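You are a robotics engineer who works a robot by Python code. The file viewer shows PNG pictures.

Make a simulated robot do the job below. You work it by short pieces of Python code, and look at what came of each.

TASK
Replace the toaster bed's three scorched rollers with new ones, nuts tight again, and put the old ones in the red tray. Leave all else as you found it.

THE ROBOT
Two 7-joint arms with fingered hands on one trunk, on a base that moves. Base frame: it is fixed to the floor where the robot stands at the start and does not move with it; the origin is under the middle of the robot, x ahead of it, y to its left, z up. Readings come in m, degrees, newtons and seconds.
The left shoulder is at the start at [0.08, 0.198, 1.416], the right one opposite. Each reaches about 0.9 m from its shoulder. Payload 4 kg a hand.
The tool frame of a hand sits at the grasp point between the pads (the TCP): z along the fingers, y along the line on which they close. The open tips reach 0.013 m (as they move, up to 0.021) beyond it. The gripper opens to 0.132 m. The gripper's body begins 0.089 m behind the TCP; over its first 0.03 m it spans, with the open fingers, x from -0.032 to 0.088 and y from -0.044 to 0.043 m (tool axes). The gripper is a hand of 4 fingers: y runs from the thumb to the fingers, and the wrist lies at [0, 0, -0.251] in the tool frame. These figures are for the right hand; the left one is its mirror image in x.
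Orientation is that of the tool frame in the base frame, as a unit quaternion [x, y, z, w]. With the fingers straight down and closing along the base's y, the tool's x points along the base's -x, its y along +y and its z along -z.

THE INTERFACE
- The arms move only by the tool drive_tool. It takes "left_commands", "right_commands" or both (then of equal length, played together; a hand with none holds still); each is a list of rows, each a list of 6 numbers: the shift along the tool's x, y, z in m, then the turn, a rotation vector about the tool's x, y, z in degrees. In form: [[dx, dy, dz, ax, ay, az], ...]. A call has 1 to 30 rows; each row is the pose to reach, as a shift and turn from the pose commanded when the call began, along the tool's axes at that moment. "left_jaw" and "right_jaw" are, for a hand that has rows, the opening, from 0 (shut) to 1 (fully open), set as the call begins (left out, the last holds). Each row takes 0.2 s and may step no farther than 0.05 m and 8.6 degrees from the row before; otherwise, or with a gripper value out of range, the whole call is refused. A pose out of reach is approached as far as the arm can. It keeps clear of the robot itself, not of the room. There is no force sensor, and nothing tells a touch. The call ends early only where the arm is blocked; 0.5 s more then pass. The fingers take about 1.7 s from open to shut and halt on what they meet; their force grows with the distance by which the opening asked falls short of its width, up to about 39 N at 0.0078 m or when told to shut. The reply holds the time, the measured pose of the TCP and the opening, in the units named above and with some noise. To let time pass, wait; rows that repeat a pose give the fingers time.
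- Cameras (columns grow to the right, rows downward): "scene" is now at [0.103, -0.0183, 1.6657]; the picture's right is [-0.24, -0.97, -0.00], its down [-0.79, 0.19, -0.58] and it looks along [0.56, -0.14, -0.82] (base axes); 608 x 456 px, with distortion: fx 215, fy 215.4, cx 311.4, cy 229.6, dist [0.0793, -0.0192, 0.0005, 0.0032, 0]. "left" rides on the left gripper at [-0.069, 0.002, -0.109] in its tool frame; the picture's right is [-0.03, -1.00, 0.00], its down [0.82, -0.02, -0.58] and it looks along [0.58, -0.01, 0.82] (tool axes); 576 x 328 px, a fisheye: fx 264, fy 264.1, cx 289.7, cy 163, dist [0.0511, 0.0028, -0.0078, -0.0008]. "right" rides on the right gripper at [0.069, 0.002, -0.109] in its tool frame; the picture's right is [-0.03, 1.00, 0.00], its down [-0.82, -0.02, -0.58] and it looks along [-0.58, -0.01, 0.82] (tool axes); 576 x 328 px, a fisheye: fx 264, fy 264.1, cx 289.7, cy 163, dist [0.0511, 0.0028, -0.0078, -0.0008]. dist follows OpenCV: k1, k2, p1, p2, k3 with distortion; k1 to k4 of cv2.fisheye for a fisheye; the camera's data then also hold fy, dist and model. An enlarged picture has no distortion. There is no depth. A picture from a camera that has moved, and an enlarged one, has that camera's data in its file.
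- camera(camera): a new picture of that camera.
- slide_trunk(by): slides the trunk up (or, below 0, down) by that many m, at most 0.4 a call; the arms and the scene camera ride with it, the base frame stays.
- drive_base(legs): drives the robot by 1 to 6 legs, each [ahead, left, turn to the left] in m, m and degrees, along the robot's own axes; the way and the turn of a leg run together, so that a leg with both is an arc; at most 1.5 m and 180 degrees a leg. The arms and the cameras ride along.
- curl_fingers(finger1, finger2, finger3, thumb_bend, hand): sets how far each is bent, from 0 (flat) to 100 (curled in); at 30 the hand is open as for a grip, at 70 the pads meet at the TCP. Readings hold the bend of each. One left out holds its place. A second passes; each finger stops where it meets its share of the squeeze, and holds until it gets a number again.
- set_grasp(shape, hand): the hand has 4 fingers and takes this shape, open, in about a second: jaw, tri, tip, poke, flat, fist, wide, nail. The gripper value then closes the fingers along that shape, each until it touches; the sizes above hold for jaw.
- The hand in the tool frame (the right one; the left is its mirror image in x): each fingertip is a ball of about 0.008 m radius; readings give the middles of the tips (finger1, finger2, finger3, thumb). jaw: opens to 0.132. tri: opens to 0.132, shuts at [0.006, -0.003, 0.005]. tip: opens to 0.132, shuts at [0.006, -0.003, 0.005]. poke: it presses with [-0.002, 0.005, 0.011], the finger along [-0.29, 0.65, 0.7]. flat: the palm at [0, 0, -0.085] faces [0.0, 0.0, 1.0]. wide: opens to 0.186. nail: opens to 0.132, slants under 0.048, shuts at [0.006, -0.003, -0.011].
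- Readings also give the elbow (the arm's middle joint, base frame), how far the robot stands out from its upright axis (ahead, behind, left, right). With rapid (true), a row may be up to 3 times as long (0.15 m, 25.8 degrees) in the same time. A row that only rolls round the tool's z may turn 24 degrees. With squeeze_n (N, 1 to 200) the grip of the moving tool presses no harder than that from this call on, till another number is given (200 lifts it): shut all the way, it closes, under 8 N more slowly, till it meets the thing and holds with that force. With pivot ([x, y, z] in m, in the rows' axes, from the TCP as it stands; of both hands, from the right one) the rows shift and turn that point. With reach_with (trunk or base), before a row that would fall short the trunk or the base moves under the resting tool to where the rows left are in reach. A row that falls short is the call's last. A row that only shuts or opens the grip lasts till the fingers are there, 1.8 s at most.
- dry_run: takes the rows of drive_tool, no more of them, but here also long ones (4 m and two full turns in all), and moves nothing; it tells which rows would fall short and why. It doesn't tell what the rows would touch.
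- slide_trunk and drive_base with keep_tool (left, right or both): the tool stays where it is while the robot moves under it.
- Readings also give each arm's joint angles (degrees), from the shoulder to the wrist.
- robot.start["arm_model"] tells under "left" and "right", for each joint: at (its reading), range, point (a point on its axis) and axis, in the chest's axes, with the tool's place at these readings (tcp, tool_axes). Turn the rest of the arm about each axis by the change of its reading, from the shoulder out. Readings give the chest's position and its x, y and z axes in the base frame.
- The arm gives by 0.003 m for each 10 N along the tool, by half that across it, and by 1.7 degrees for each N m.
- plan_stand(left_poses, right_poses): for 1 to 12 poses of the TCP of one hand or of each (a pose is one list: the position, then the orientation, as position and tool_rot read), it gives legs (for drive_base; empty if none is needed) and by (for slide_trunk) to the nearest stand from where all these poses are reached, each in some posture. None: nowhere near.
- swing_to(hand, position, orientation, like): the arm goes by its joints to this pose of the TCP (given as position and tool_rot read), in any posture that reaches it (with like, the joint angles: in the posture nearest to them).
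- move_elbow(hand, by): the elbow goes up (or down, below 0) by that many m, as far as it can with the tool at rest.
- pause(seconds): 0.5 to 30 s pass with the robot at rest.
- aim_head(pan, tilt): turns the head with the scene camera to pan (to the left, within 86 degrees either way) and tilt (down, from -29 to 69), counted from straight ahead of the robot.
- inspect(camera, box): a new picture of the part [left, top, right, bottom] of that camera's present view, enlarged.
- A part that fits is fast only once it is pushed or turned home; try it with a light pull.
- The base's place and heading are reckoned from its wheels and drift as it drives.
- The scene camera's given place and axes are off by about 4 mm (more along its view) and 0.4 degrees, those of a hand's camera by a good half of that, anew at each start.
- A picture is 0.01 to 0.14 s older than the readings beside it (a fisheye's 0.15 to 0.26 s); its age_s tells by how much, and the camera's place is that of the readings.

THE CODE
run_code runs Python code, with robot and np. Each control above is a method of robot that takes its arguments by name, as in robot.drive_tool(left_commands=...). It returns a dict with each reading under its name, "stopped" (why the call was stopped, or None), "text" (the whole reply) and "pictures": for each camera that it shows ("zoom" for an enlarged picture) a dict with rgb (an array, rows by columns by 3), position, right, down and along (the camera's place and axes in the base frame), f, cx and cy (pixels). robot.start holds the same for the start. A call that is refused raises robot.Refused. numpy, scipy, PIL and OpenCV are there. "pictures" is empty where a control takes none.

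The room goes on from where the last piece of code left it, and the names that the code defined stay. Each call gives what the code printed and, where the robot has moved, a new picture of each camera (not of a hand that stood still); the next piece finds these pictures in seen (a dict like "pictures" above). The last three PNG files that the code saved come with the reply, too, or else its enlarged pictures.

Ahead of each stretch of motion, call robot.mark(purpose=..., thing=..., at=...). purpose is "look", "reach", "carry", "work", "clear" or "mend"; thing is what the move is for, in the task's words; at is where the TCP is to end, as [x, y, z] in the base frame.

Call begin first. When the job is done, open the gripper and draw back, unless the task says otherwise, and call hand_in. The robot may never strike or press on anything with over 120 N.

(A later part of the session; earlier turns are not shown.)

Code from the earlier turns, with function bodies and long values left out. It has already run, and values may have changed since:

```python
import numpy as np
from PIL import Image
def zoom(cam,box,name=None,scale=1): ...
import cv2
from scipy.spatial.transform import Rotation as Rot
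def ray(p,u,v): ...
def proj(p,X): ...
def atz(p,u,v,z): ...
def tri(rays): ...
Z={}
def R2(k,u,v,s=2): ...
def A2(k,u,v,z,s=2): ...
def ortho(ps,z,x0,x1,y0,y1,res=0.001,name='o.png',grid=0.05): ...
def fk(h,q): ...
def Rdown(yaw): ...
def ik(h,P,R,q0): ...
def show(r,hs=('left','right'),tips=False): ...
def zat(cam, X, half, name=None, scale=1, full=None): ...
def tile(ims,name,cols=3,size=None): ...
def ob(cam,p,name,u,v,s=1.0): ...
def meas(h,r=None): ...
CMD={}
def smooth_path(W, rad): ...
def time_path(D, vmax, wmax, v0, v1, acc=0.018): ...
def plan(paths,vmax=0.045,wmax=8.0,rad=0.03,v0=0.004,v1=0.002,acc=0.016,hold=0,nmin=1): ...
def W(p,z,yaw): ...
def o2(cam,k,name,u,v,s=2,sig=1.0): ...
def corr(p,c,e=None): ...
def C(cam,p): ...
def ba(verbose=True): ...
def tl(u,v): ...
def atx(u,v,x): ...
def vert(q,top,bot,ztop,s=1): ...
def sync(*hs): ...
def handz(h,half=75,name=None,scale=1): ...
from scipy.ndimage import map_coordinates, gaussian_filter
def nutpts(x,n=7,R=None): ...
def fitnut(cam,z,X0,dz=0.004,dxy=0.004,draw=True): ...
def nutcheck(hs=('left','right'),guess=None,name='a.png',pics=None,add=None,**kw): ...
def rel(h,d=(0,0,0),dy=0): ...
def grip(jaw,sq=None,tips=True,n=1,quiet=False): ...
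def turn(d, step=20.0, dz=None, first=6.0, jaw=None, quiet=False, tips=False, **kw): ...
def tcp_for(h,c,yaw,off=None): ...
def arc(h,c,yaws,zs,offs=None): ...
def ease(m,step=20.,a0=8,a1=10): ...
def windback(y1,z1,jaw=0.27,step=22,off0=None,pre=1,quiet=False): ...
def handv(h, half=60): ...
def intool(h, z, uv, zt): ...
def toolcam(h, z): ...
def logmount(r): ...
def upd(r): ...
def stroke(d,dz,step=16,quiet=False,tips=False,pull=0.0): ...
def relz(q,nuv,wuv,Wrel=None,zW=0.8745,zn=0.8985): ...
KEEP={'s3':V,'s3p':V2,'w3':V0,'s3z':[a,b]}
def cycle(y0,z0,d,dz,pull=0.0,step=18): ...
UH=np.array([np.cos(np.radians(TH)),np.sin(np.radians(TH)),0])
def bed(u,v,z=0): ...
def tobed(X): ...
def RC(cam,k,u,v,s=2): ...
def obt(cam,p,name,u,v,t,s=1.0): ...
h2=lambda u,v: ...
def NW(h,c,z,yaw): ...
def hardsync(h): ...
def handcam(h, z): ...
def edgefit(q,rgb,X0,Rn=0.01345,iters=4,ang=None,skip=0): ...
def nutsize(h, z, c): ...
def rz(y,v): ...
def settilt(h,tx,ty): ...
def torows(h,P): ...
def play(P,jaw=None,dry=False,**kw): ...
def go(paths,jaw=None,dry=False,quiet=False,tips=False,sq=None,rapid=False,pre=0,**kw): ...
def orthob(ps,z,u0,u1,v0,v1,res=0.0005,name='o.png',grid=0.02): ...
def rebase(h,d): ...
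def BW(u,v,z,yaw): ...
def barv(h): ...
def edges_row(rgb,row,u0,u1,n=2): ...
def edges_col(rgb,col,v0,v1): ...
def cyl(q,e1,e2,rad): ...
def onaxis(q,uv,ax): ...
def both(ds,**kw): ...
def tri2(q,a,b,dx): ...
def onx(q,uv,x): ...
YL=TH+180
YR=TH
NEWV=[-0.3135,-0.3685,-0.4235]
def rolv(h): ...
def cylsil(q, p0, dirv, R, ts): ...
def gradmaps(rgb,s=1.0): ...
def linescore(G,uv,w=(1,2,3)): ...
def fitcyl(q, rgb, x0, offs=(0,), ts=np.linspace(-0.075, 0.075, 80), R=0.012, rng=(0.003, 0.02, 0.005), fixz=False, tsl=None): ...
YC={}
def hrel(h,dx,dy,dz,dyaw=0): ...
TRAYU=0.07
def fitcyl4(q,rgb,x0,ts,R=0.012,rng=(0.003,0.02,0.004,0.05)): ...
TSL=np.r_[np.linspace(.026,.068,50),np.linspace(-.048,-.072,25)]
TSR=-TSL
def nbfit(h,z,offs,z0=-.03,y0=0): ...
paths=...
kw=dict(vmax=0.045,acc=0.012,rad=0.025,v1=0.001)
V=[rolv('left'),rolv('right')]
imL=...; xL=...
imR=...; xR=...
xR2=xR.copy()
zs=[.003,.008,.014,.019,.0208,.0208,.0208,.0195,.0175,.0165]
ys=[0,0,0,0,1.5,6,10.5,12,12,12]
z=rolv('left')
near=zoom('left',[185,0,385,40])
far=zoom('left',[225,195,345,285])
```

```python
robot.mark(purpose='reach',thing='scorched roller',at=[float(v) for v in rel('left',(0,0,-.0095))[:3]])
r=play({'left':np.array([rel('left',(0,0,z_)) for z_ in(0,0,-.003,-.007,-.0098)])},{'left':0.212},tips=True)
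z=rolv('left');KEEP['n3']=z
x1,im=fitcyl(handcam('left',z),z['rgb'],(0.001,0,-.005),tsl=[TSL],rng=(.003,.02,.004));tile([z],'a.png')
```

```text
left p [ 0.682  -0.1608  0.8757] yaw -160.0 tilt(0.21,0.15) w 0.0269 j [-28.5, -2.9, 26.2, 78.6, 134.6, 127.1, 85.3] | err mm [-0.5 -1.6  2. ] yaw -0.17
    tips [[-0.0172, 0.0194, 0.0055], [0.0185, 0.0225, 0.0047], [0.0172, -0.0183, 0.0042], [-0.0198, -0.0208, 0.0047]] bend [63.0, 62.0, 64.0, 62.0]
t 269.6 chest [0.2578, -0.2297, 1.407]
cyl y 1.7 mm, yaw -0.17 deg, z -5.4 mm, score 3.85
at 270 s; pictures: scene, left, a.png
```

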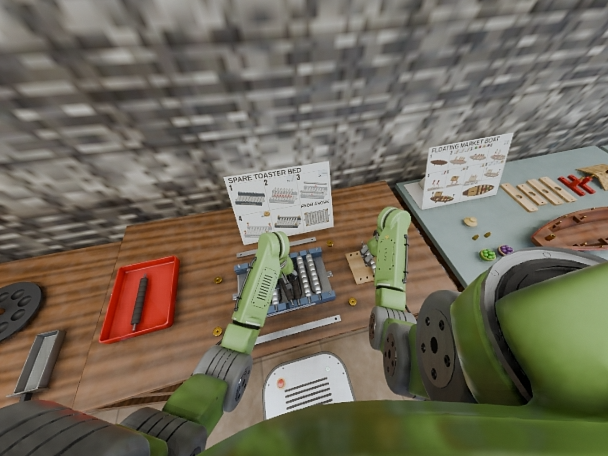

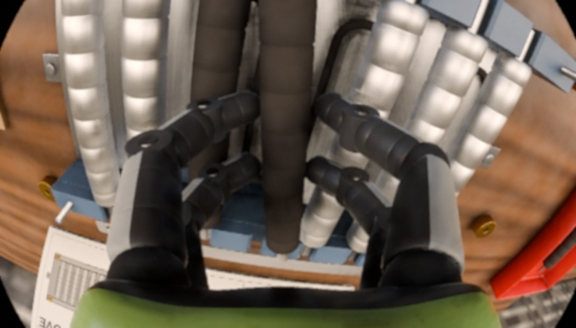

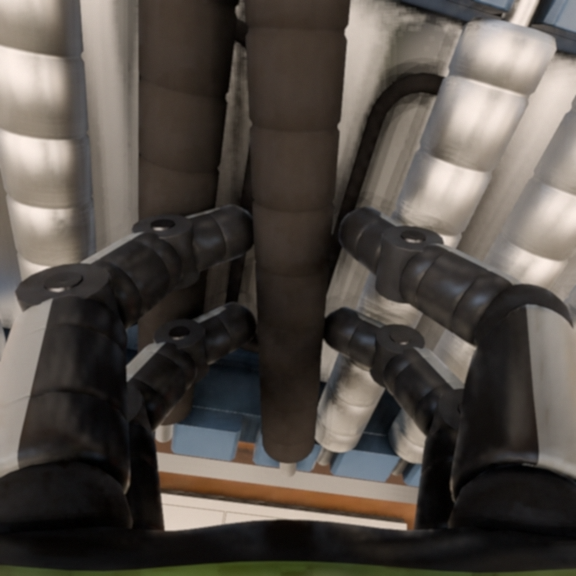

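```python
r=grip({'left':0},sq=20,tips=False,quiet=True)
robot.mark(purpose='carry',thing='scorched roller',at=[float(v) for v in bed(TRAYU,0.5,0.838)])
r=go({'left':[rel('left',(0,0,0.035))]},vmax=0.016,v0=0.002,acc=0.004,v1=0.004,tips=True)
z=rolv('left');KEEP['n4']=z
x1,im=fitcyl4(handcam('left',z),z['rgb'],(0.001,0,-.004,0),TSL)
Z['tr']=zoom('scene',[90,245,200,355]);o_=orthob([C('scene',Z['tr'])],0.834,-0.1,0.28,0.36,0.68,0.00066,None,0.04);tile([z,o_],'a.png')
```

```text
left p [ 0.6823 -0.1606  0.9091] yaw -160.0 tilt(0.21,0.15) w 0.0200 j [-28.6, -4.7, 31.6, 80.1, 128.8, 135.8, 79.7] | err mm [-0.2 -1.4  0.4] yaw -0.17
    tips [[-0.0183, 0.0175, 0.0034], [0.0179, 0.0175, 0.0051], [0.0179, -0.016, 0.0024], [-0.0181, -0.015, 0.004]] bend [65.0, 65.0, 66.0, 65.0]
t 272.1 chest [0.2598, -0.2284, 1.4077]
cyl y 1.5 mm, yaw 0.11 deg, z -4.5 mm, pitch 0.98 deg, score 3.82
at 272 s; pictures: scene, left, a.png
```

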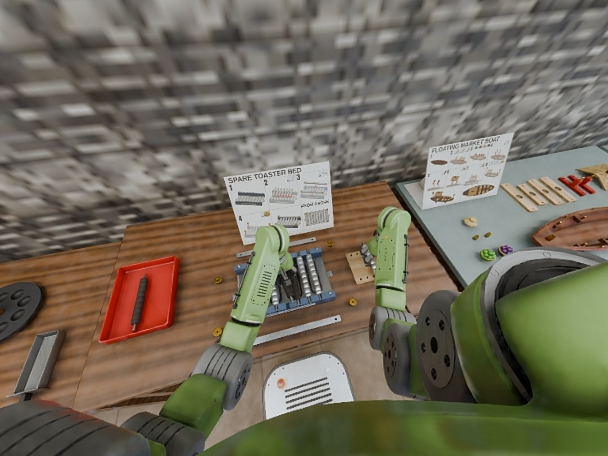

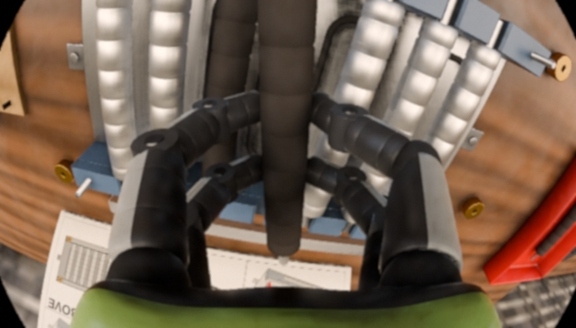

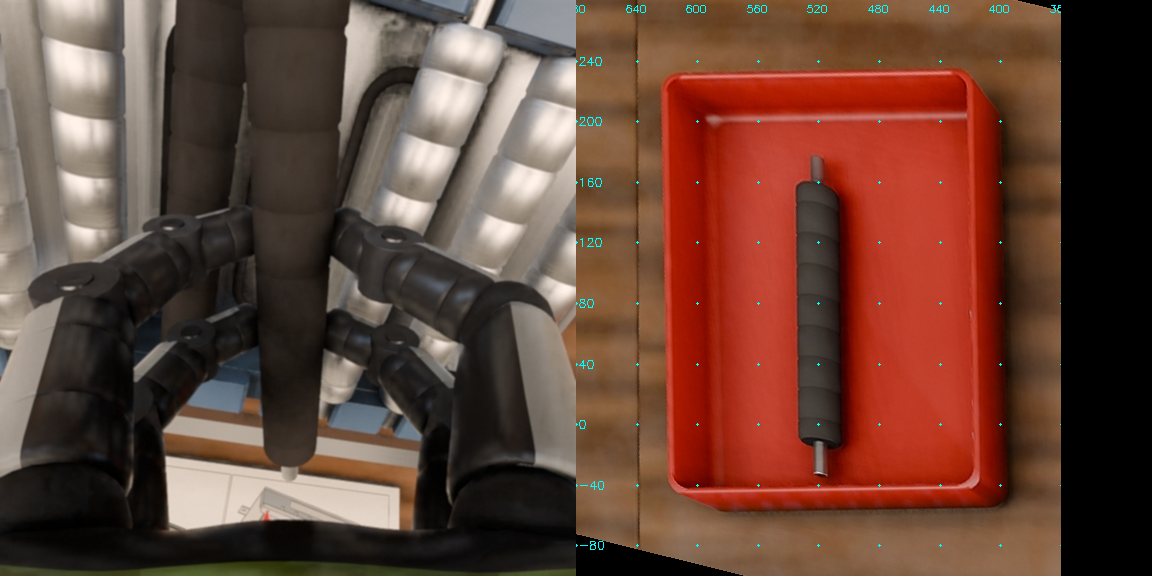

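```python
paths={'left':[rel('left',(0,0,0.015)),BW(TRAYU,0.466,0.915,YL),BW(TRAYU,0.466,0.8385,YL)]}
kw=dict(vmax=0.04,acc=0.008,rad=0.025,v1=0.0008)
r=go(paths,tips=True,**kw)
z=rolv('left');KEEP['n5']=z
x1,im=fitcyl4(handcam('left',z),z['rgb'],(0.001,0,-.004,0),TSL);tile([z],'a.png')
```

```text
left p [0.6868 0.3114 0.8395] yaw -171.5 tilt(0.23,0.02) w 0.0199 j [33.3, 22.6, 16.4, 47.9, 147.2, 104.7, 24.1] | err mm [0.7 1.4 1. ] yaw 0.28
    tips [[-0.0183, 0.0175, 0.0034], [0.0179, 0.0175, 0.0051], [0.0179, -0.016, 0.0024], [-0.0181, -0.015, 0.004]] bend [65.0, 65.0, 66.0, 65.0]
t 276.4 chest [0.2606, -0.2263, 1.4073]
cyl y 1.4 mm, yaw 0.34 deg, z -3.5 mm, pitch 0.97 deg, score 5.70
at 276 s; pictures: scene, left, a.png
```

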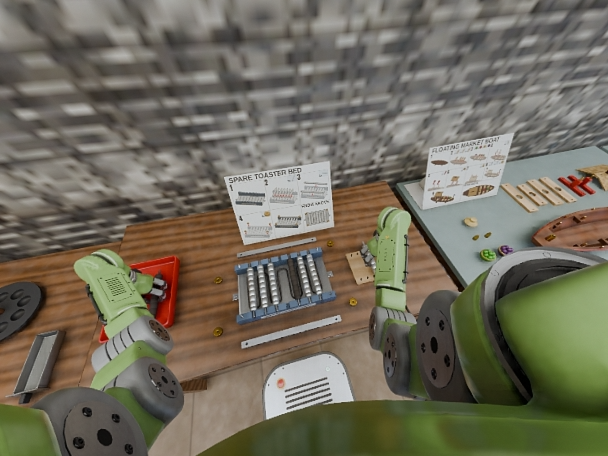

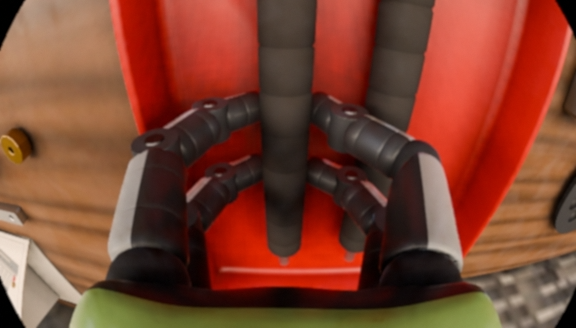

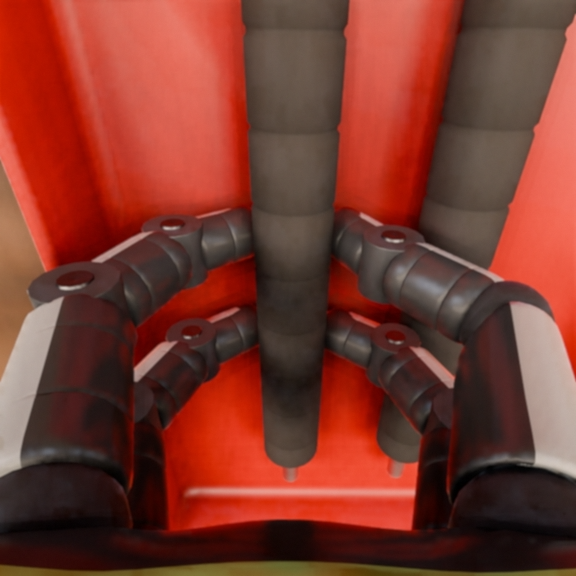

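```python
LEAN={'left':0.,'right':0.}
def Rfull(yaw,lean): return Rot.from_rotvec(UH*np.radians(lean))*Rdown(yaw)
_torows=torows
NEXTLEAN={}
def torows(h,P):
    ln=NEXTLEAN.get(h)
    if ln is None and LEAN[h]==0: return _torows(h,P)
    ln=np.full(len(P),LEAN[h]) if ln is None else ln
    Rc=Rfull(CMD[h]['yaw'],LEAN[h])
    return [[round(float(x),5) for x in list(Rc.inv().apply(q[:3]-CMD[h]['p']))+list((Rc.inv()*Rfull(q[3],l)).as_rotvec(degrees=True))] for q,l in zip(P,ln)]
def playL(P,leans,jaw=None,dry=False,**kw):
    NEXTLEAN.update(leans)
    try: r=play(P,jaw,dry,**kw)
    finally: NEXTLEAN.clear()
    if not dry:
        for h in leans: LEAN[h]=float(leans[h][-1])
    return r
def ramp(n,i0,i1,a,b):
    t=np.clip((np.arange(1,n+1)-i0)/(i1-i0),0,1);return a+(b-a)*(3*t*t-2*t**3)
LN=-22;zp=np.array([0,np.sin(np.radians(22)),np.cos(np.radians(22))])
hv=np.array([0,-0.04,0.8594])+0.032*zp
P=plan({'left':[rel('left',(0,0,0.075)),BW(0,hv[1]+0.03,0.928,YL),BW(0,hv[1],hv[2],YL)]},vmax=0.045,acc=0.012,rad=0.025,v1=0.001)
P['left']=np.r_[[rel('left')]*2,P['left']];n=len(P['left']);ln=ramp(n,6,n-4,0,LN)
print(np.array([np.r_[tobed(p[:3]),l] for p,l in zip(P['left'],ln)]))
rr=playL(P,{'left':ln},dry=True)
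robot.mark(purpose='reach',thing='scorched roller',at=[float(v) for v in P['left'][-1,:3]])
r=playL(P,{'left':ln},{'left':0.215})
z=rolv('left');KEEP['o0']=z
xL,im=fitcyl(handcam('left',z),z['rgb'],(0.001,0,-.032),tsl=[np.linspace(-.07,.068,70)],rng=(.004,.02,.005))
Z['tr']=zoom('scene',[90,245,200,355]);o_=orthob([C('scene',Z['tr'])],0.834,-0.1,0.28,0.36,0.68,0.00066,None,0.04);tile([im[:1000],o_],'a.png')
```

```text
[[  0.07     0.466    0.8385   0.    ]
 [  0.07     0.466    0.8385   0.    ]
 [  0.07     0.466    0.8479   0.    ]
 [  0.07     0.466    0.8681   0.    ]
 [  0.0698   0.4646   0.899    0.    ]
 [  0.0647   0.4306   0.9146   0.    ]
 [  0.0583   0.3883   0.9159  -0.7545]
 [  0.0519   0.3459   0.9173  -2.7764]
 [  0.0455   0.3036   0.9186  -5.7037]
 [  0.0391   0.2612   0.9199  -9.1742]
 [  0.0327   0.2188   0.9212 -12.8258]
 [  0.0263   0.1765   0.9225 -16.2963]
 [  0.0199   0.1341   0.9239 -19.2236]
 [  0.0135   0.0918   0.9252 -21.2455]
 [  0.0072   0.0494   0.9265 -22.    ]
 [  0.0016   0.0105   0.9252 -22.    ]
 [  0.      -0.0126   0.909  -22.    ]
 [ -0.      -0.0236   0.8947 -22.    ]
 [  0.      -0.028    0.8891 -22.    ]]
19 rows: every row is in reach
left fingertips at the last pose, as now bent (base frame): [[0.672, -0.209, 0.892], [0.708, -0.204, 0.891], [0.703, -0.173, 0.881], [0.667, -0.18, 0.88]]
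left p [ 0.6869 -0.1902  0.8893] yaw -171.6 tilt(3.25,-21.19) w 0.0296 j [-19.7, -6.6, 23.4, 86.1, 161.8, 116.1, 74.4] | err mm [-0.4 -1.3  0.2] yaw 0.18
t 281.2 chest [0.2594, -0.2288, 1.4068]
cyl y 1.8 mm, yaw 0.07 deg, z -36.8 mm, score 3.82
at 281 s; pictures: scene, left
```

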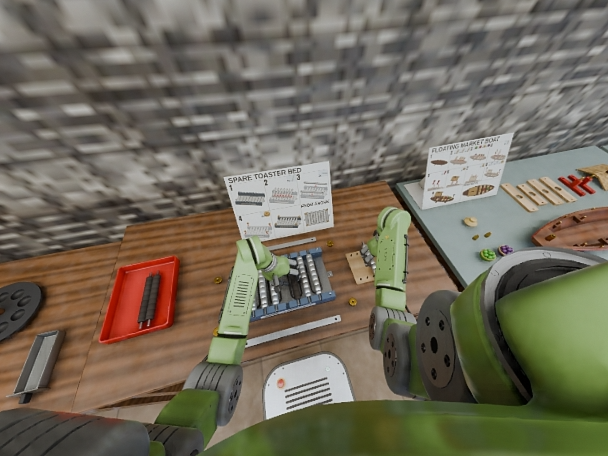

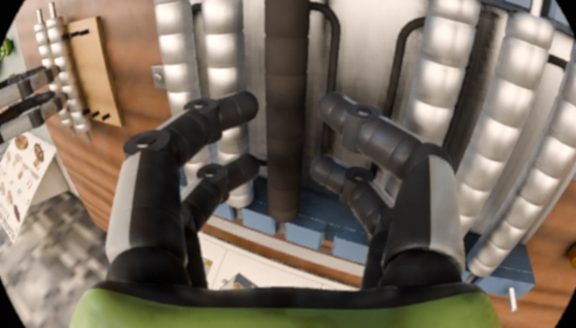

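```python
Image.fromarray(im).save('d.png');Image.fromarray(o_).save('e.png')
q=handcam('left',z)
col=z['rgb'].astype(float).mean(2)
us=np.array([proj(q,np.array([x_,xL[0],xL[2]+.012]))[0] for x_ in np.linspace(.08,0,400)])
prof=map_coordinates(gaussian_filter(col,(0.7,4)),us.T[::-1],order=1);hp=prof-gaussian_filter(prof,12)
from scipy.signal import find_peaks
pk,_=find_peaks(-hp,distance=60,height=0.3);print(np.linspace(.08,0,400)[pk]*1000)
```

```text
[76.391  49.3233 29.2732  9.2231]
at 281 s; pictures: d.png, e.png
```

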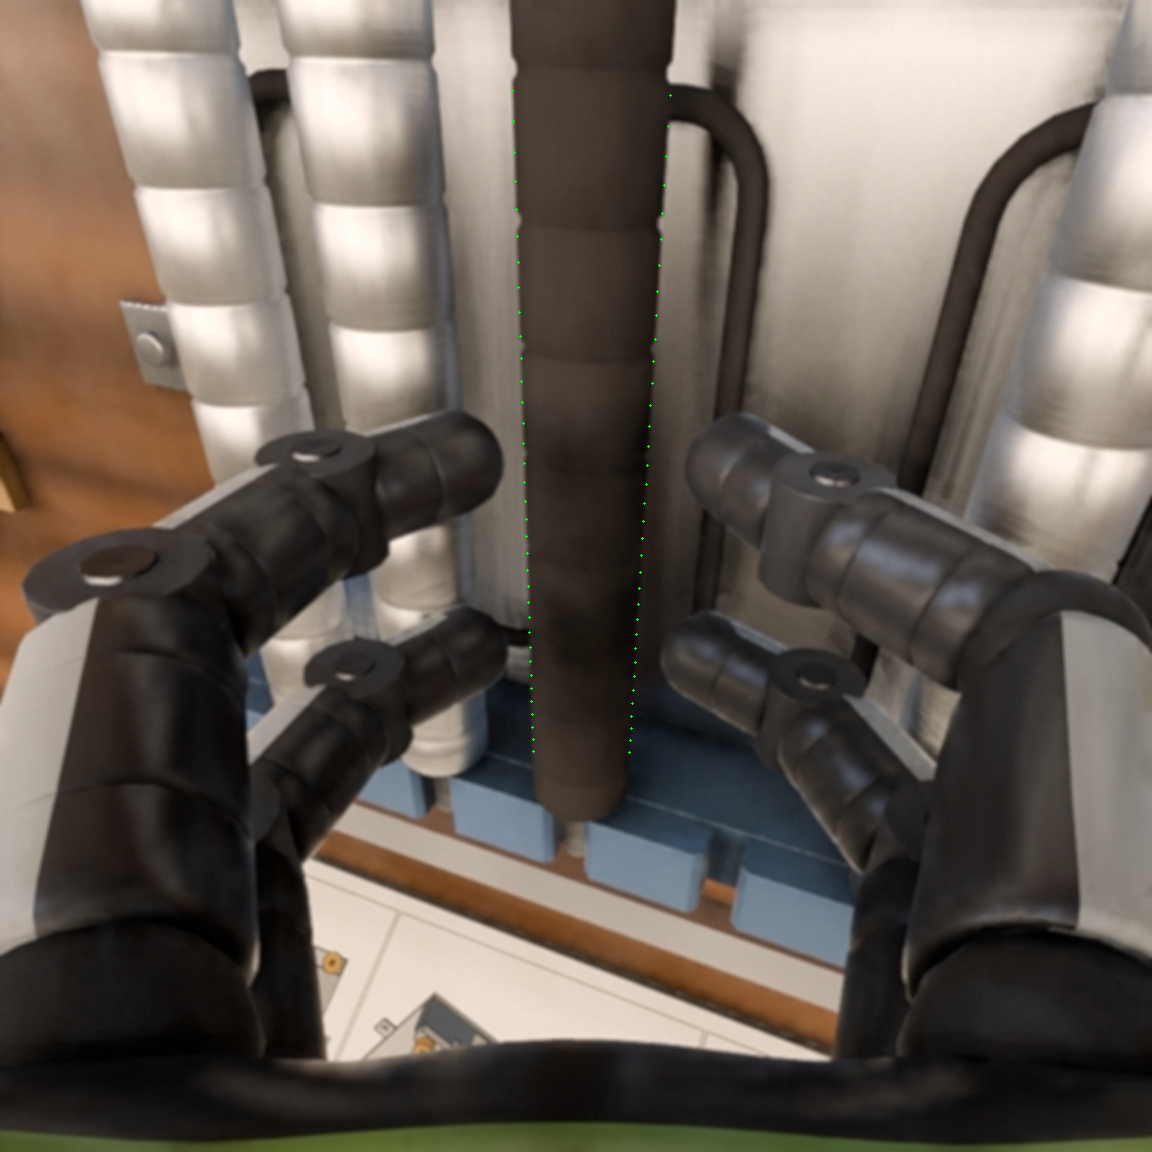

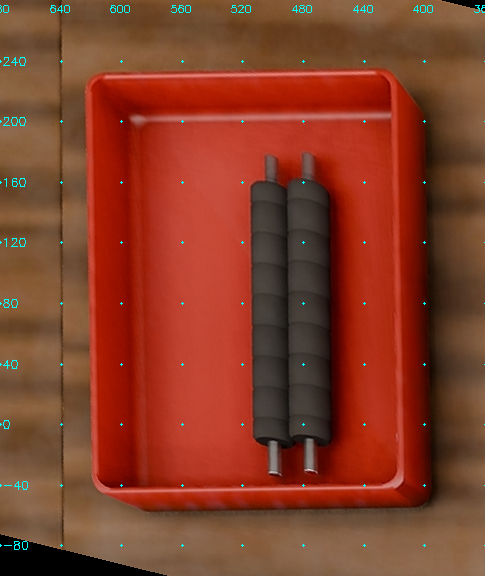

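```python
def grooves(h,z,x,lo=.004,hi=.074):
    sg=1 if h=='left' else -1;q=handcam(h,z);col=z['rgb'].astype(float).mean(2);xs=sg*np.linspace(lo,hi,400)
    us=np.array([proj(q,np.array([x_,x[0],x[2]+.012]))[0] for x_ in xs]);prof=map_coordinates(gaussian_filter(col,(0.8,3),order=(1,0)),us.T[::-1],order=1)
    pk,_=find_peaks(np.abs(prof),distance=80);g=xs[pk]*1000;c=np.median((g-10+10)%20-10+0*g) if False else np.angle(np.mean(np.abs(prof[pk])*np.exp(2j*np.pi*(g-10)/20)))/2/np.pi*20
    print('grooves',np.round(g,1),'centre x %.1f'%c);return c/1000
cx=grooves('right',KEEP['n0R'],xR2)
def trel(h,dx,dy,dz):
    # shift in the (leaning) hand frame, z up along the hand
    d=(Rfull(CMD[h]['yaw'],LEAN[h])*Rdown(0).inv()).apply([dx,dy,dz]);return rel(h,d)
paths={'left':[trel('left',-.0007,xL[0]-YC['left'],-0.008),trel('left',-.0007,xL[0]-YC['left'],xL[2]+0.0055)],
       'right':[hrel('right',cx,xR2[0]-YC['right'],-0.008),hrel('right',cx,xR2[0]-YC['right'],xR2[2]+0.0065)]}
robot.mark(purpose='reach',thing='scorched roller and new roller',at=[float(v) for v in paths['left'][-1][:3]])
r=go(paths,vmax=0.009,acc=0.003,rad=0.004,v1=0.0008,tips=True)
V=[rolv('left'),rolv('right')];KEEP['o1']=V;tile(V,'a.png')
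xL,_=fitcyl(handcam('left',V[0]),V[0]['rgb'],(0.001,0,-.005),tsl=[TSL],rng=(.003,.02,.005))
xR,_=fitcyl(handcam('right',V[1]),V[1]['rgb'],(0.0,0,-.006),tsl=[TSR],rng=(.003,.02,.005))
```

```text
grooves [ -8.2 -28.6 -48.7 -69.1] centre x 1.4
left p [ 0.6892 -0.2001  0.8631] yaw -171.7 tilt(3.48,-21.28) w 0.0289 j [-21.3, -1.5, 14.3, 86.3, 164.8, 109.9, 77.8] | err mm [-0.6  1.1  2.7] yaw 0.13
    tips [[-0.0189, 0.0215, 0.0053], [0.0181, 0.0207, 0.0043], [0.0173, -0.0207, 0.005], [-0.0191, -0.0233, 0.0061]] bend [62.0, 62.0, 62.0, 61.0]
right p [ 0.7382 -0.5258  0.8443] yaw 8.3 tilt(-0.13,0.22) w 0.0309 j [25.1, 2.7, 11.3, 84.8, 137.7, 122.6, 22.3] | err mm [0.7 1.4 1.5] yaw 0.05
    tips [[0.018, 0.0229, 0.0041], [-0.0176, 0.0227, 0.0049], [-0.0177, -0.024, 0.0056], [0.0191, -0.0235, 0.005]] bend [61.0, 61.0, 61.0, 61.0]
t 283.0 chest [0.2593, -0.2277, 1.4068]
cyl y 0.0 mm, yaw 0.00 deg, z -3.8 mm, score 4.19
cyl y -2.0 mm, yaw -0.06 deg, z -4.4 mm, score 3.74
at 283 s; pictures: scene, right, left, a.png
```

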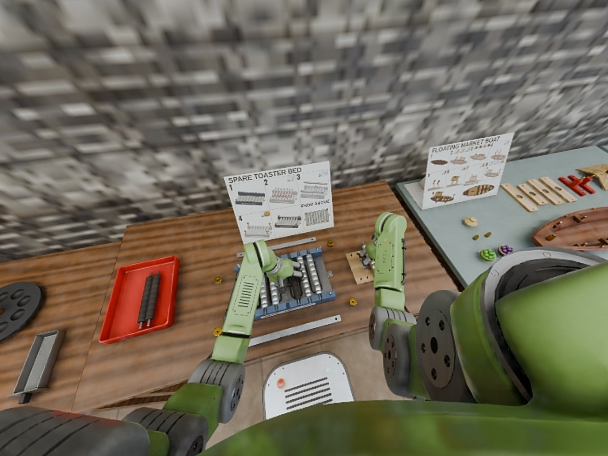

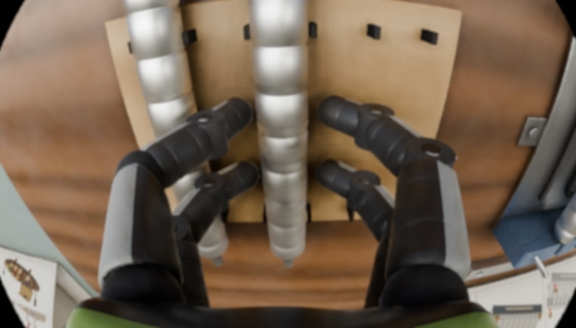

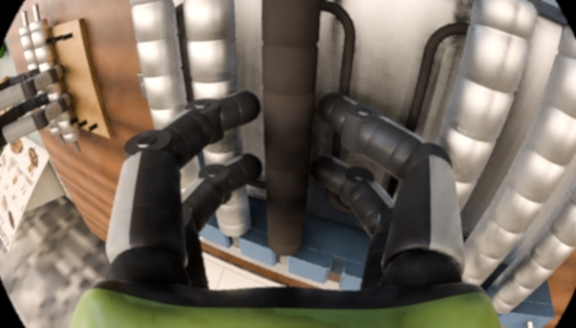

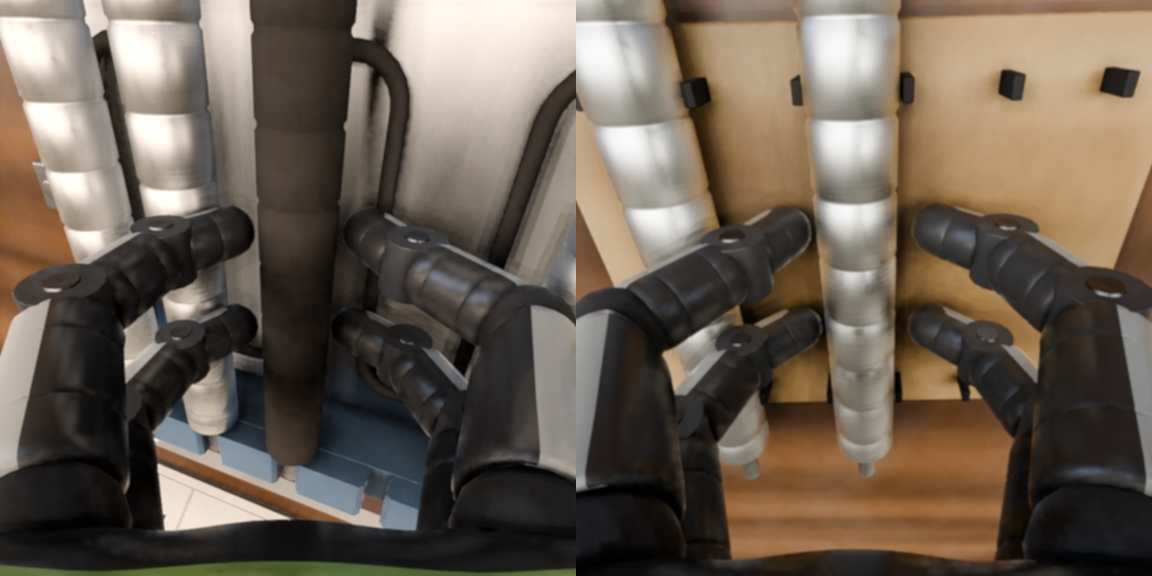

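```python
r=go({'right':[hrel('right',-0.0005,xR[0]-YC['right'],0.0007)]},vmax=0.004,quiet=True)
r=grip({'left':0,'right':0},sq=20)
robot.mark(purpose='carry',thing='scorched roller and new roller',at=[float(v) for v in bed(TRAYU,0.552,0.838)])
r=go({'left':[rel('left',(0,0,0.04))],'right':[rel('right',(0,0,0.04))]},vmax=0.016,v0=0.002,acc=0.004,v1=0.004,tips=True)
V=[rolv('left'),rolv('right')];KEEP['o2']=V;tile(V,'a.png')
xL,_=fitcyl4(handcam('left',V[0]),V[0]['rgb'],(.001,0,-.003,0),TSL)
xR,_=fitcyl4(handcam('right',V[1]),V[1]['rgb'],(0,0,-.004,0),TSR)
cx=grooves('right',V[1],xR)
```

```text
left p [ 0.6905 -0.2016  0.8621] yaw -171.8 tilt(3.45,-21.08) w 0.0207 j [-21.5, 1.2, 8.9, 90.1, 164.0, 111.2, 77.6] | err mm [ 0.7 -0.4  1.7] yaw 0.01
    tips [[-0.018, 0.0138, 0.0042], [0.018, 0.0143, 0.0039], [0.0177, -0.0155, 0.0041], [-0.0188, -0.0146, 0.0041]] bend [67.0, 67.0, 66.0, 64.0]
right p [ 0.7384 -0.5285  0.843 ] yaw 8.3 tilt(-0.13,0.22) w 0.0201 j [25.3, 0.1, 16.6, 81.9, 137.8, 122.4, 22.2] | err mm [ 1.1  0.5 -0.5] yaw 0.05
    tips [[0.0181, 0.0165, 0.0048], [-0.0179, 0.0168, 0.0033], [-0.0177, -0.0154, 0.0036], [0.018, -0.0164, 0.0049]] bend [65.0, 65.0, 66.0, 64.0]
t 285.0 chest [0.2603, -0.2296, 1.4041]
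left p [ 0.691  -0.2003  0.9   ] yaw -171.8 tilt(3.45,-21.08) w 0.0065 j [-21.4, 0.1, 12.9, 93.8, 159.2, 120.5, 74.8] | err mm [ 1.2  0.9 -0.4] yaw 0.01
    tips [[-0.0176, 0.0036, 0.0021], [0.0173, -0.0005, 0.0015], [0.0176, -0.0065, 0.0033], [-0.0189, -0.0081, 0.0038]] bend [73.0, 74.0, 71.0, 68.0]
right p [ 0.7379 -0.5292  0.8826] yaw 8.3 tilt(-0.13,0.22) w 0.0201 j [25.3, -2.0, 22.3, 84.7, 131.2, 132.9, 15.5] | err mm [ 0.6 -0.2 -0.9] yaw 0.05
    tips [[0.0181, 0.0165, 0.0048], [-0.0179, 0.0168, 0.0033], [-0.0177, -0.0154, 0.0036], [0.018, -0.0164, 0.0049]] bend [65.0, 65.0, 66.0, 64.0]
t 286.7 chest [0.2601, -0.2292, 1.4041]
cyl y 3.6 mm, yaw -0.37 deg, z -9.3 mm, pitch 2.64 deg, score 1.97
cyl y -0.0 mm, yaw 0.29 deg, z -7.6 mm, pitch 4.03 deg, score 3.35
grooves [ -8.  -28.9 -49.6 -70.3] centre x 0.8
at 287 s; pictures: scene, right, left, a.png
```

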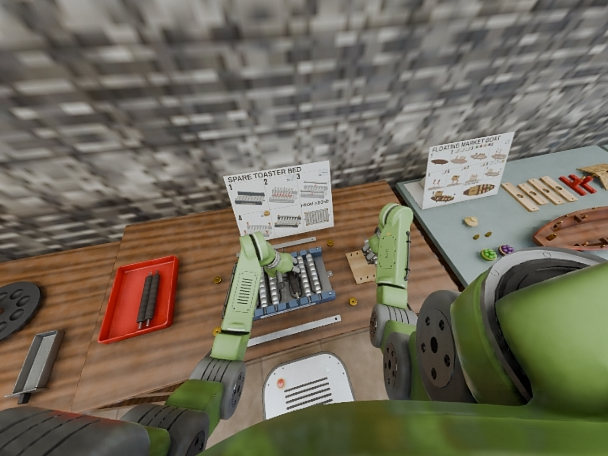

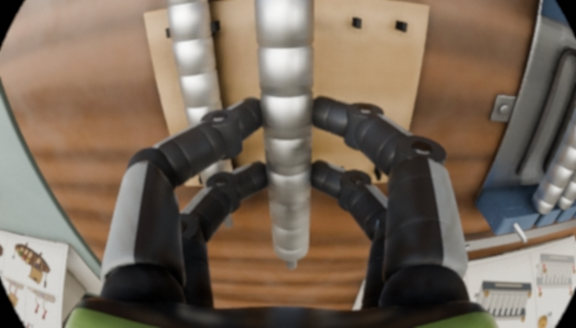

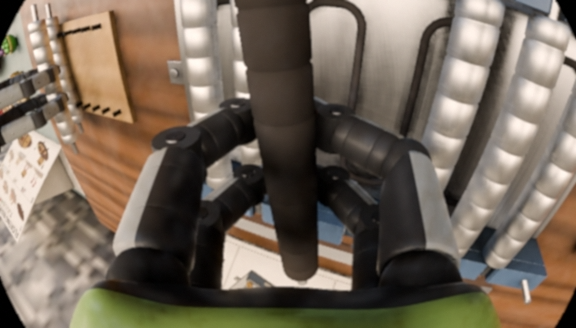

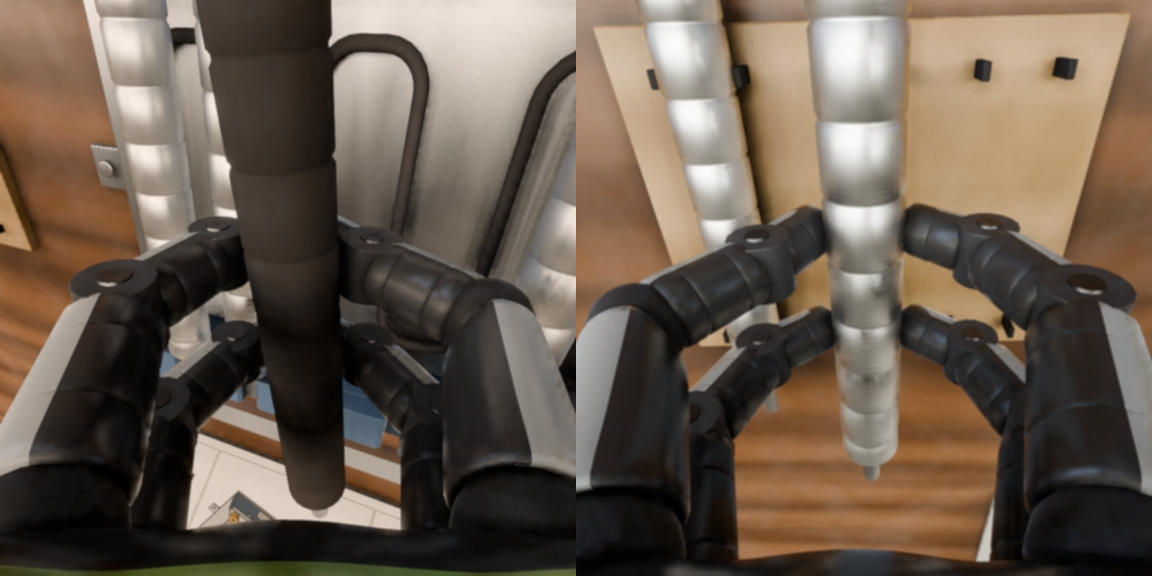

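```python
z=V[0];xL,im=fitcyl4(handcam('left',z),z['rgb'],(.002,0.05,.016,0),np.r_[np.linspace(.025,.066,50),np.linspace(-.045,-.07,25)],rng=(.004,.05,.006,.08))
cxl=grooves('left',z,xL)
w=zoom('left',[185,0,385,40]);tile([cv2.resize(im,None,fx=.5,fy=.5),w,zoom('scene',[255,235,325,305])],'a.png')
```

```text
cyl y -0.9 mm, yaw 6.34 deg, z 16.2 mm, pitch 2.58 deg, score 4.94
grooves [ 6.8 25.8 46.1 66.5] centre x -3.8
at 287 s; pictures: a.png
```

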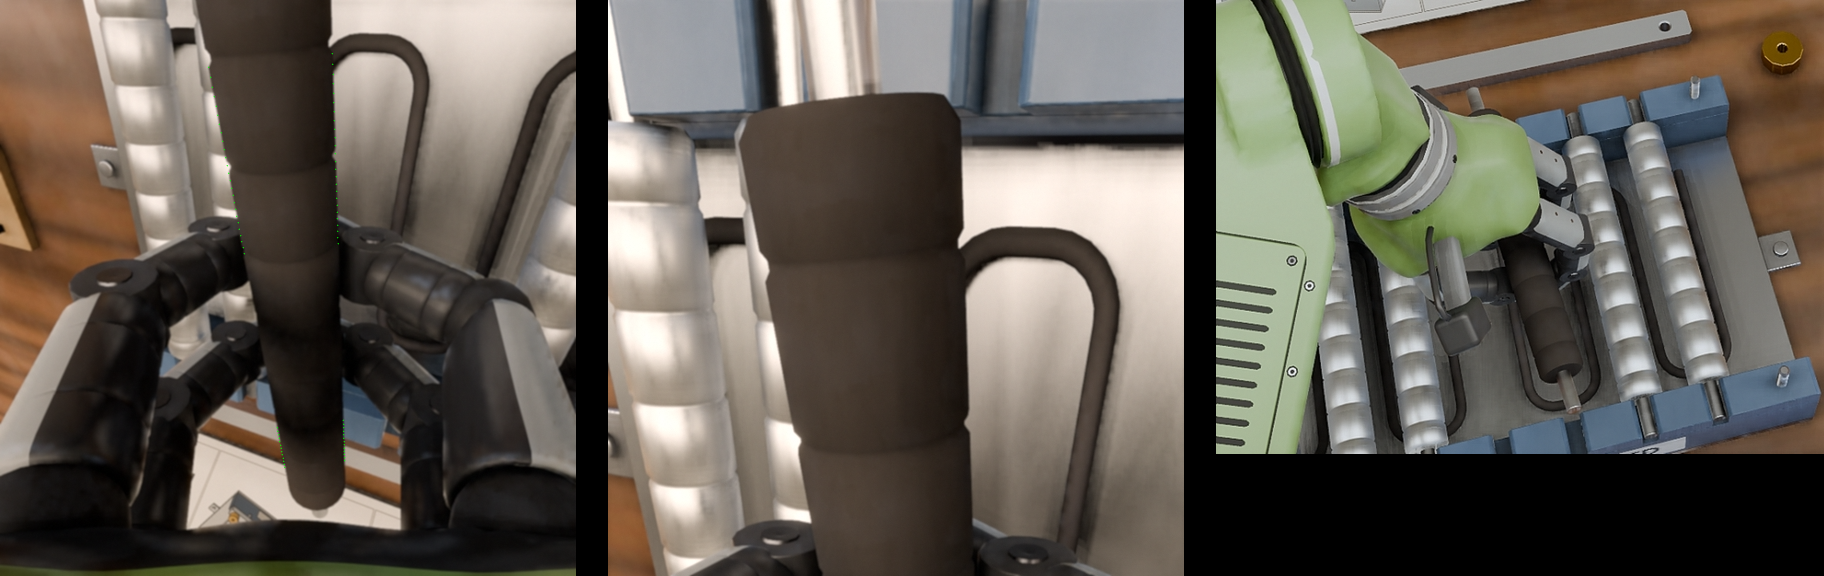

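```python
paths={'left':[rel('left',(0,0,0.022)),BW(0.074,0.545,0.915,YL-4),BW(0.074,0.545,0.839,YL-4)],
       'right':[rel('right',(0,0,0.042)),BW(0,0.0,0.925,YR+.6),BW(0,0.0,0.889,YR+.6)]}
P=plan(paths,vmax=0.035,acc=0.006,rad=0.025,v1=0.001);n=len(P['left']);ln=ramp(n,1,9,-22,0);print(n)
rr=playL(P,{'left':ln},dry=True)
if 'every row' in rr['text']:
    r=playL(P,{'left':ln},tips=True)
    V=[rolv('left'),rolv('right')];KEEP['o3']=V
    near=zoom('right',[188,0,388,40]);far=zoom('right',[228,195,348,285]);KEEP['o3n']=(near,far)
    tile(V,'a.png');tile([near,far],'b.png')
```

```text
25
25 rows: every row is in reach
left fingertips at the last pose, as now bent (base frame): [[0.66, 0.384, 0.837], [0.696, 0.39, 0.838], [0.695, 0.396, 0.837], [0.658, 0.395, 0.836]]
right fingertips at the last pose, as now bent (base frame): [[0.664, -0.147, 0.884], [0.699, -0.142, 0.885], [0.704, -0.174, 0.885], [0.668, -0.18, 0.884]]
left p [0.6781 0.3887 0.8385] yaw -175.4 tilt(0.34,0.01) w 0.0015 j [40.0, 43.2, -0.8, 37.4, 151.6, 95.1, 17.8] | err mm [-0.7 -0.1 -0.5] yaw 0.38
    tips [[-0.0185, 0.0017, 0.0032], [0.0177, 0.0007, 0.003], [0.0183, -0.0072, 0.004], [-0.0188, -0.0092, 0.0033]] bend [73.0, 73.0, 71.0, 68.0]
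right p [ 0.6841 -0.159   0.8901] yaw 8.8 tilt(-0.13,0.22) w 0.0197 j [-30.0, 5.2, 13.3, 88.3, 129.3, 135.7, 68.6] | err mm [0.8 2.2 1.1] yaw 0.02
    tips [[0.0181, 0.0165, 0.0048], [-0.0179, 0.0168, 0.0033], [-0.0177, -0.0154, 0.0036], [0.018, -0.0164, 0.0049]] bend [65.0, 65.0, 66.0, 65.0]
t 292.7 chest [0.2608, -0.2261, 1.404]
at 293 s; pictures: scene, right, left, a.png, b.png
```

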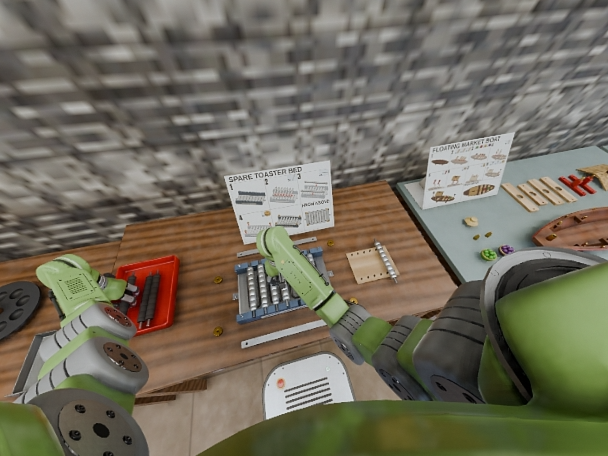

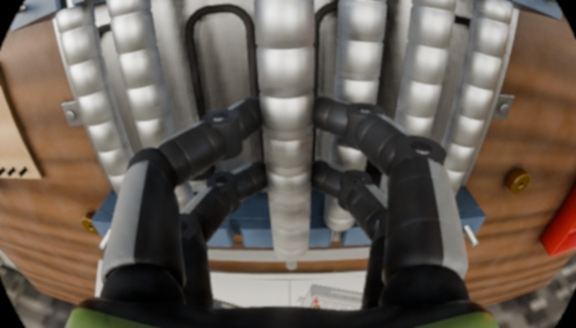

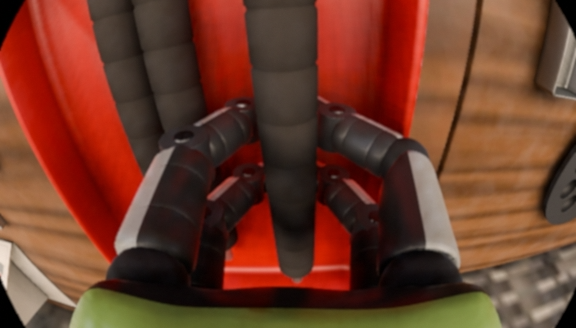

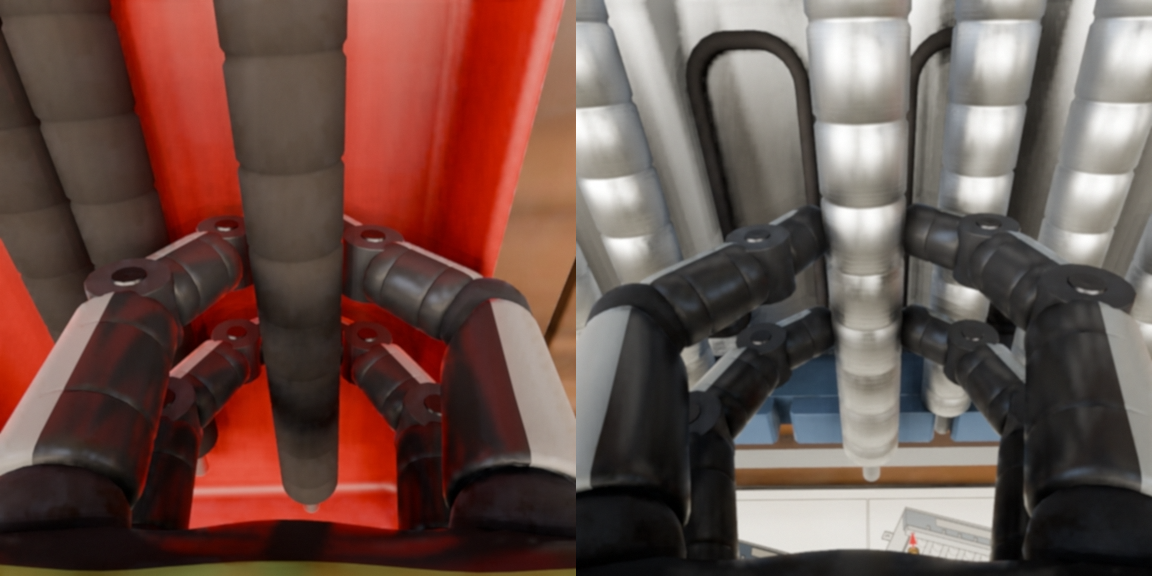

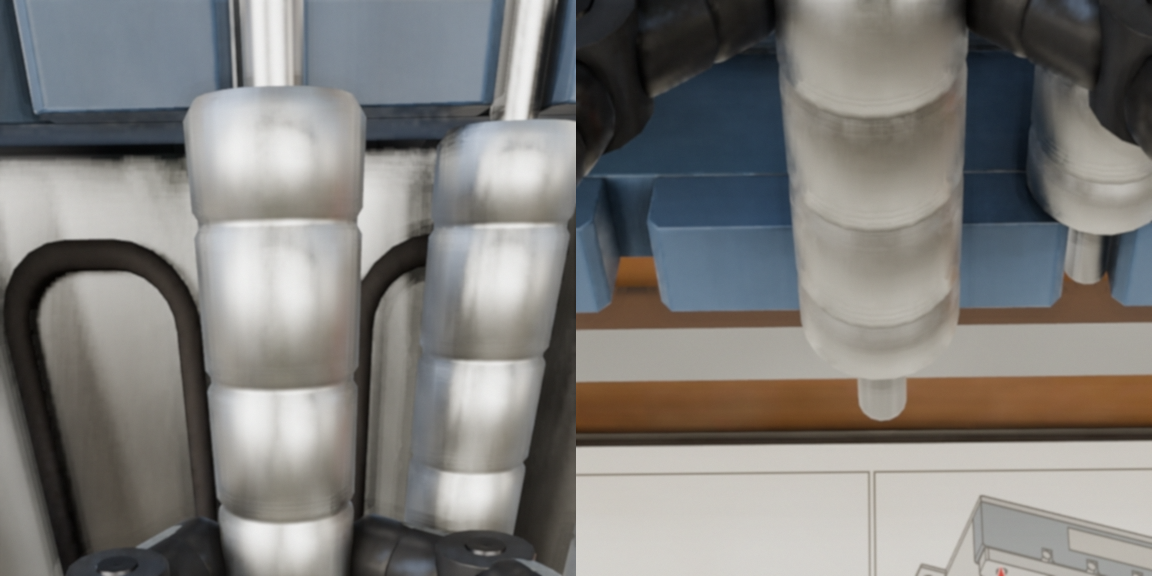

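```python
def slotoff(near,far,a,b,c,d,pn,be,pf,zp=-.0038):
    qn=handcam('right',near);qf=handcam('right',far);zw=-.021
    for it in range(3):
        C_=atz(qf,*c,zw);D_=atz(qf,*d,zw);zw=qf['position'][2]+(zw-qf['position'][2])*0.0710/np.linalg.norm(C_-D_)
    A_=atz(qn,*a,zw);B_=atz(qn,*b,zw);sn=(A_+B_)/2;sf=(atz(qf,*c,zw)+atz(qf,*d,zw))/2
    Pn=atz(qn,*pn,zp);Pf=atz(qf,*pf,zp);Be=atz(qn,*be,zp+.010)
    dn=sn[1]-Pn[1];df=sf[1]-Pf[1];dx=(sn[0]+0.085)-(Be[0]+0.082)
    print('wall z %.1f near span %.1f'%(zw*1000,np.linalg.norm(A_-B_)*1000),'slots',sn*1000,sf*1000,'pins',Pn*1000,Pf*1000,'body end',Be*1000)
    out=(dx,(dn+df)/2,np.degrees((df-dn)/(Pf[0]-Pn[0])));print('dx,dy mm, dyaw',out[0]*1000,out[1]*1000,out[2]);return out,zw
(dx,dy,dyw),zw=slotoff(near,far,(46,110),(487,103),(81,297),(486,293),(273,60),(274,86),(306,402))
xR,_=fitcyl(handcam('right',V[1]),V[1]['rgb'],(0,0,-.004),tsl=[TSR],rng=(.002,.02,.003));cx=grooves('right',V[1],xR)
```

```text
wall z -21.7 near span 67.2 slots [-84.4207  -1.043  -21.7369] [102.2941  -3.2925 -21.7369] pins [-86.7086   0.5512  -3.8   ] [106.6051   0.482   -3.8   ] body end [-82.8777   0.7629   6.2   ]
dx,dy mm, dyaw 1.4569999415454393 -2.6843418009809796 -0.6461856304313649
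cyl y 0.4 mm, yaw -0.01 deg, z -2.4 mm, score 4.68
grooves [-10.5 -30.5 -50.3 -70.1] centre x -0.4
at 293 s; pictures: none, as the robot has not moved
```

```python
robot.mark(purpose='carry',thing='new roller',at=[float(v) for v in bed(0,0.0,0.8725)])
dz=0.8722-CMD['right']['p'][2]
r=go({'left':[rel('left',(0,0,-0.0005))],'right':[hrel('right',.0012,dy,-0.004,dyw),hrel('right',.0012,dy,dz,dyw)]},jaw={'left':0.225},vmax=0.005,acc=0.002,rad=0.003,v0=0.002,v1=0.0006,tips=True)
V=[rolv('left'),rolv('right')];KEEP['o4']=V
near=zoom('right',[188,0,388,40]);far=zoom('right',[228,205,348,295]);tile([V[0],near,far],'a.png')
```

```text
left p [0.6779 0.3887 0.8381] yaw -175.4 tilt(0.34,0.01) w 0.0297 j [40.0, 43.2, -0.8, 37.3, 151.6, 95.1, 17.8] | err mm [-0.9 -0.1 -0.4] yaw 0.38
    tips [[-0.0176, 0.0207, 0.0041], [0.0174, 0.0203, 0.0042], [0.0184, -0.0201, 0.0046], [-0.0188, -0.0221, 0.004]] bend [63.0, 63.0, 63.0, 60.0]
right p [ 0.686  -0.1625  0.8723] yaw 8.3 tilt(-0.02,0.23) w 0.0197 j [-29.4, 5.8, 11.0, 87.2, 132.8, 130.7, 71.8] | err mm [1.1 1.2 0.1] yaw 0.10
    tips [[0.0181, 0.0165, 0.0048], [-0.0179, 0.0168, 0.0033], [-0.0177, -0.0154, 0.0036], [0.018, -0.0164, 0.0049]] bend [65.0, 65.0, 66.0, 65.0]
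t 294.9 chest [0.2593, -0.2268, 1.405]
at 295 s; pictures: scene, right, left, a.png
```

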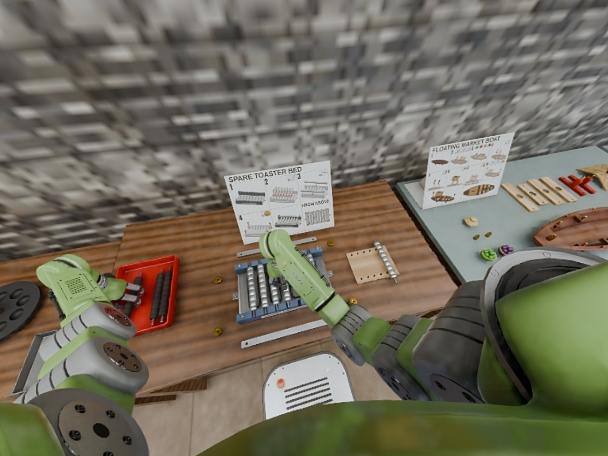

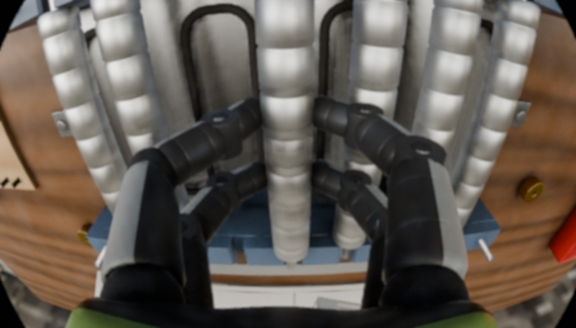

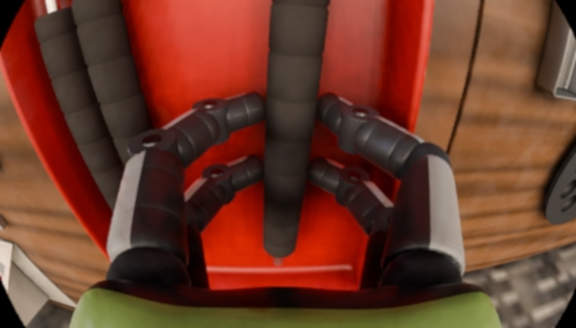

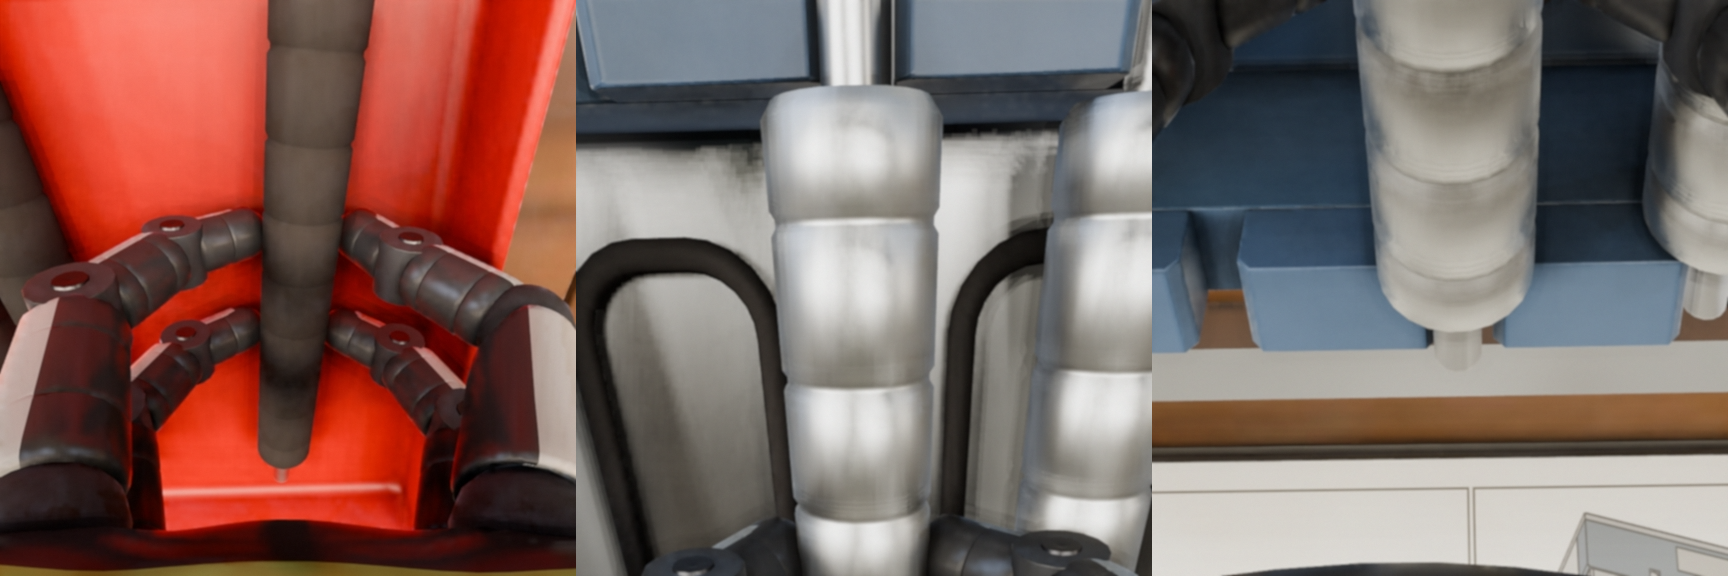

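```python
import inspect as _i
print(CMD)
a=robot.camera(camera='left'); b=robot.camera(camera='right'); s=robot.camera(camera='scene')
from PIL import Image
Image.fromarray(a['pictures']['left']['rgb']).resize((1152,656)).save('l.png')
Image.fromarray(b['pictures']['right']['rgb']).resize((1152,656)).save('r.png')
Image.fromarray(s['pictures']['scene']['rgb']).resize((1216,912)).save('s.png')
print(s['text'])
```

```text
{'left': {'p': array([0.6788, 0.3888, 0.8385]), 'yaw': 184.21070641288418}, 'right': {'p': array([ 0.6849, -0.1637,  0.8722]), 'yaw': 8.164520782452813}}
taken
at 295 s; pictures: l.png, r.png, s.png
```

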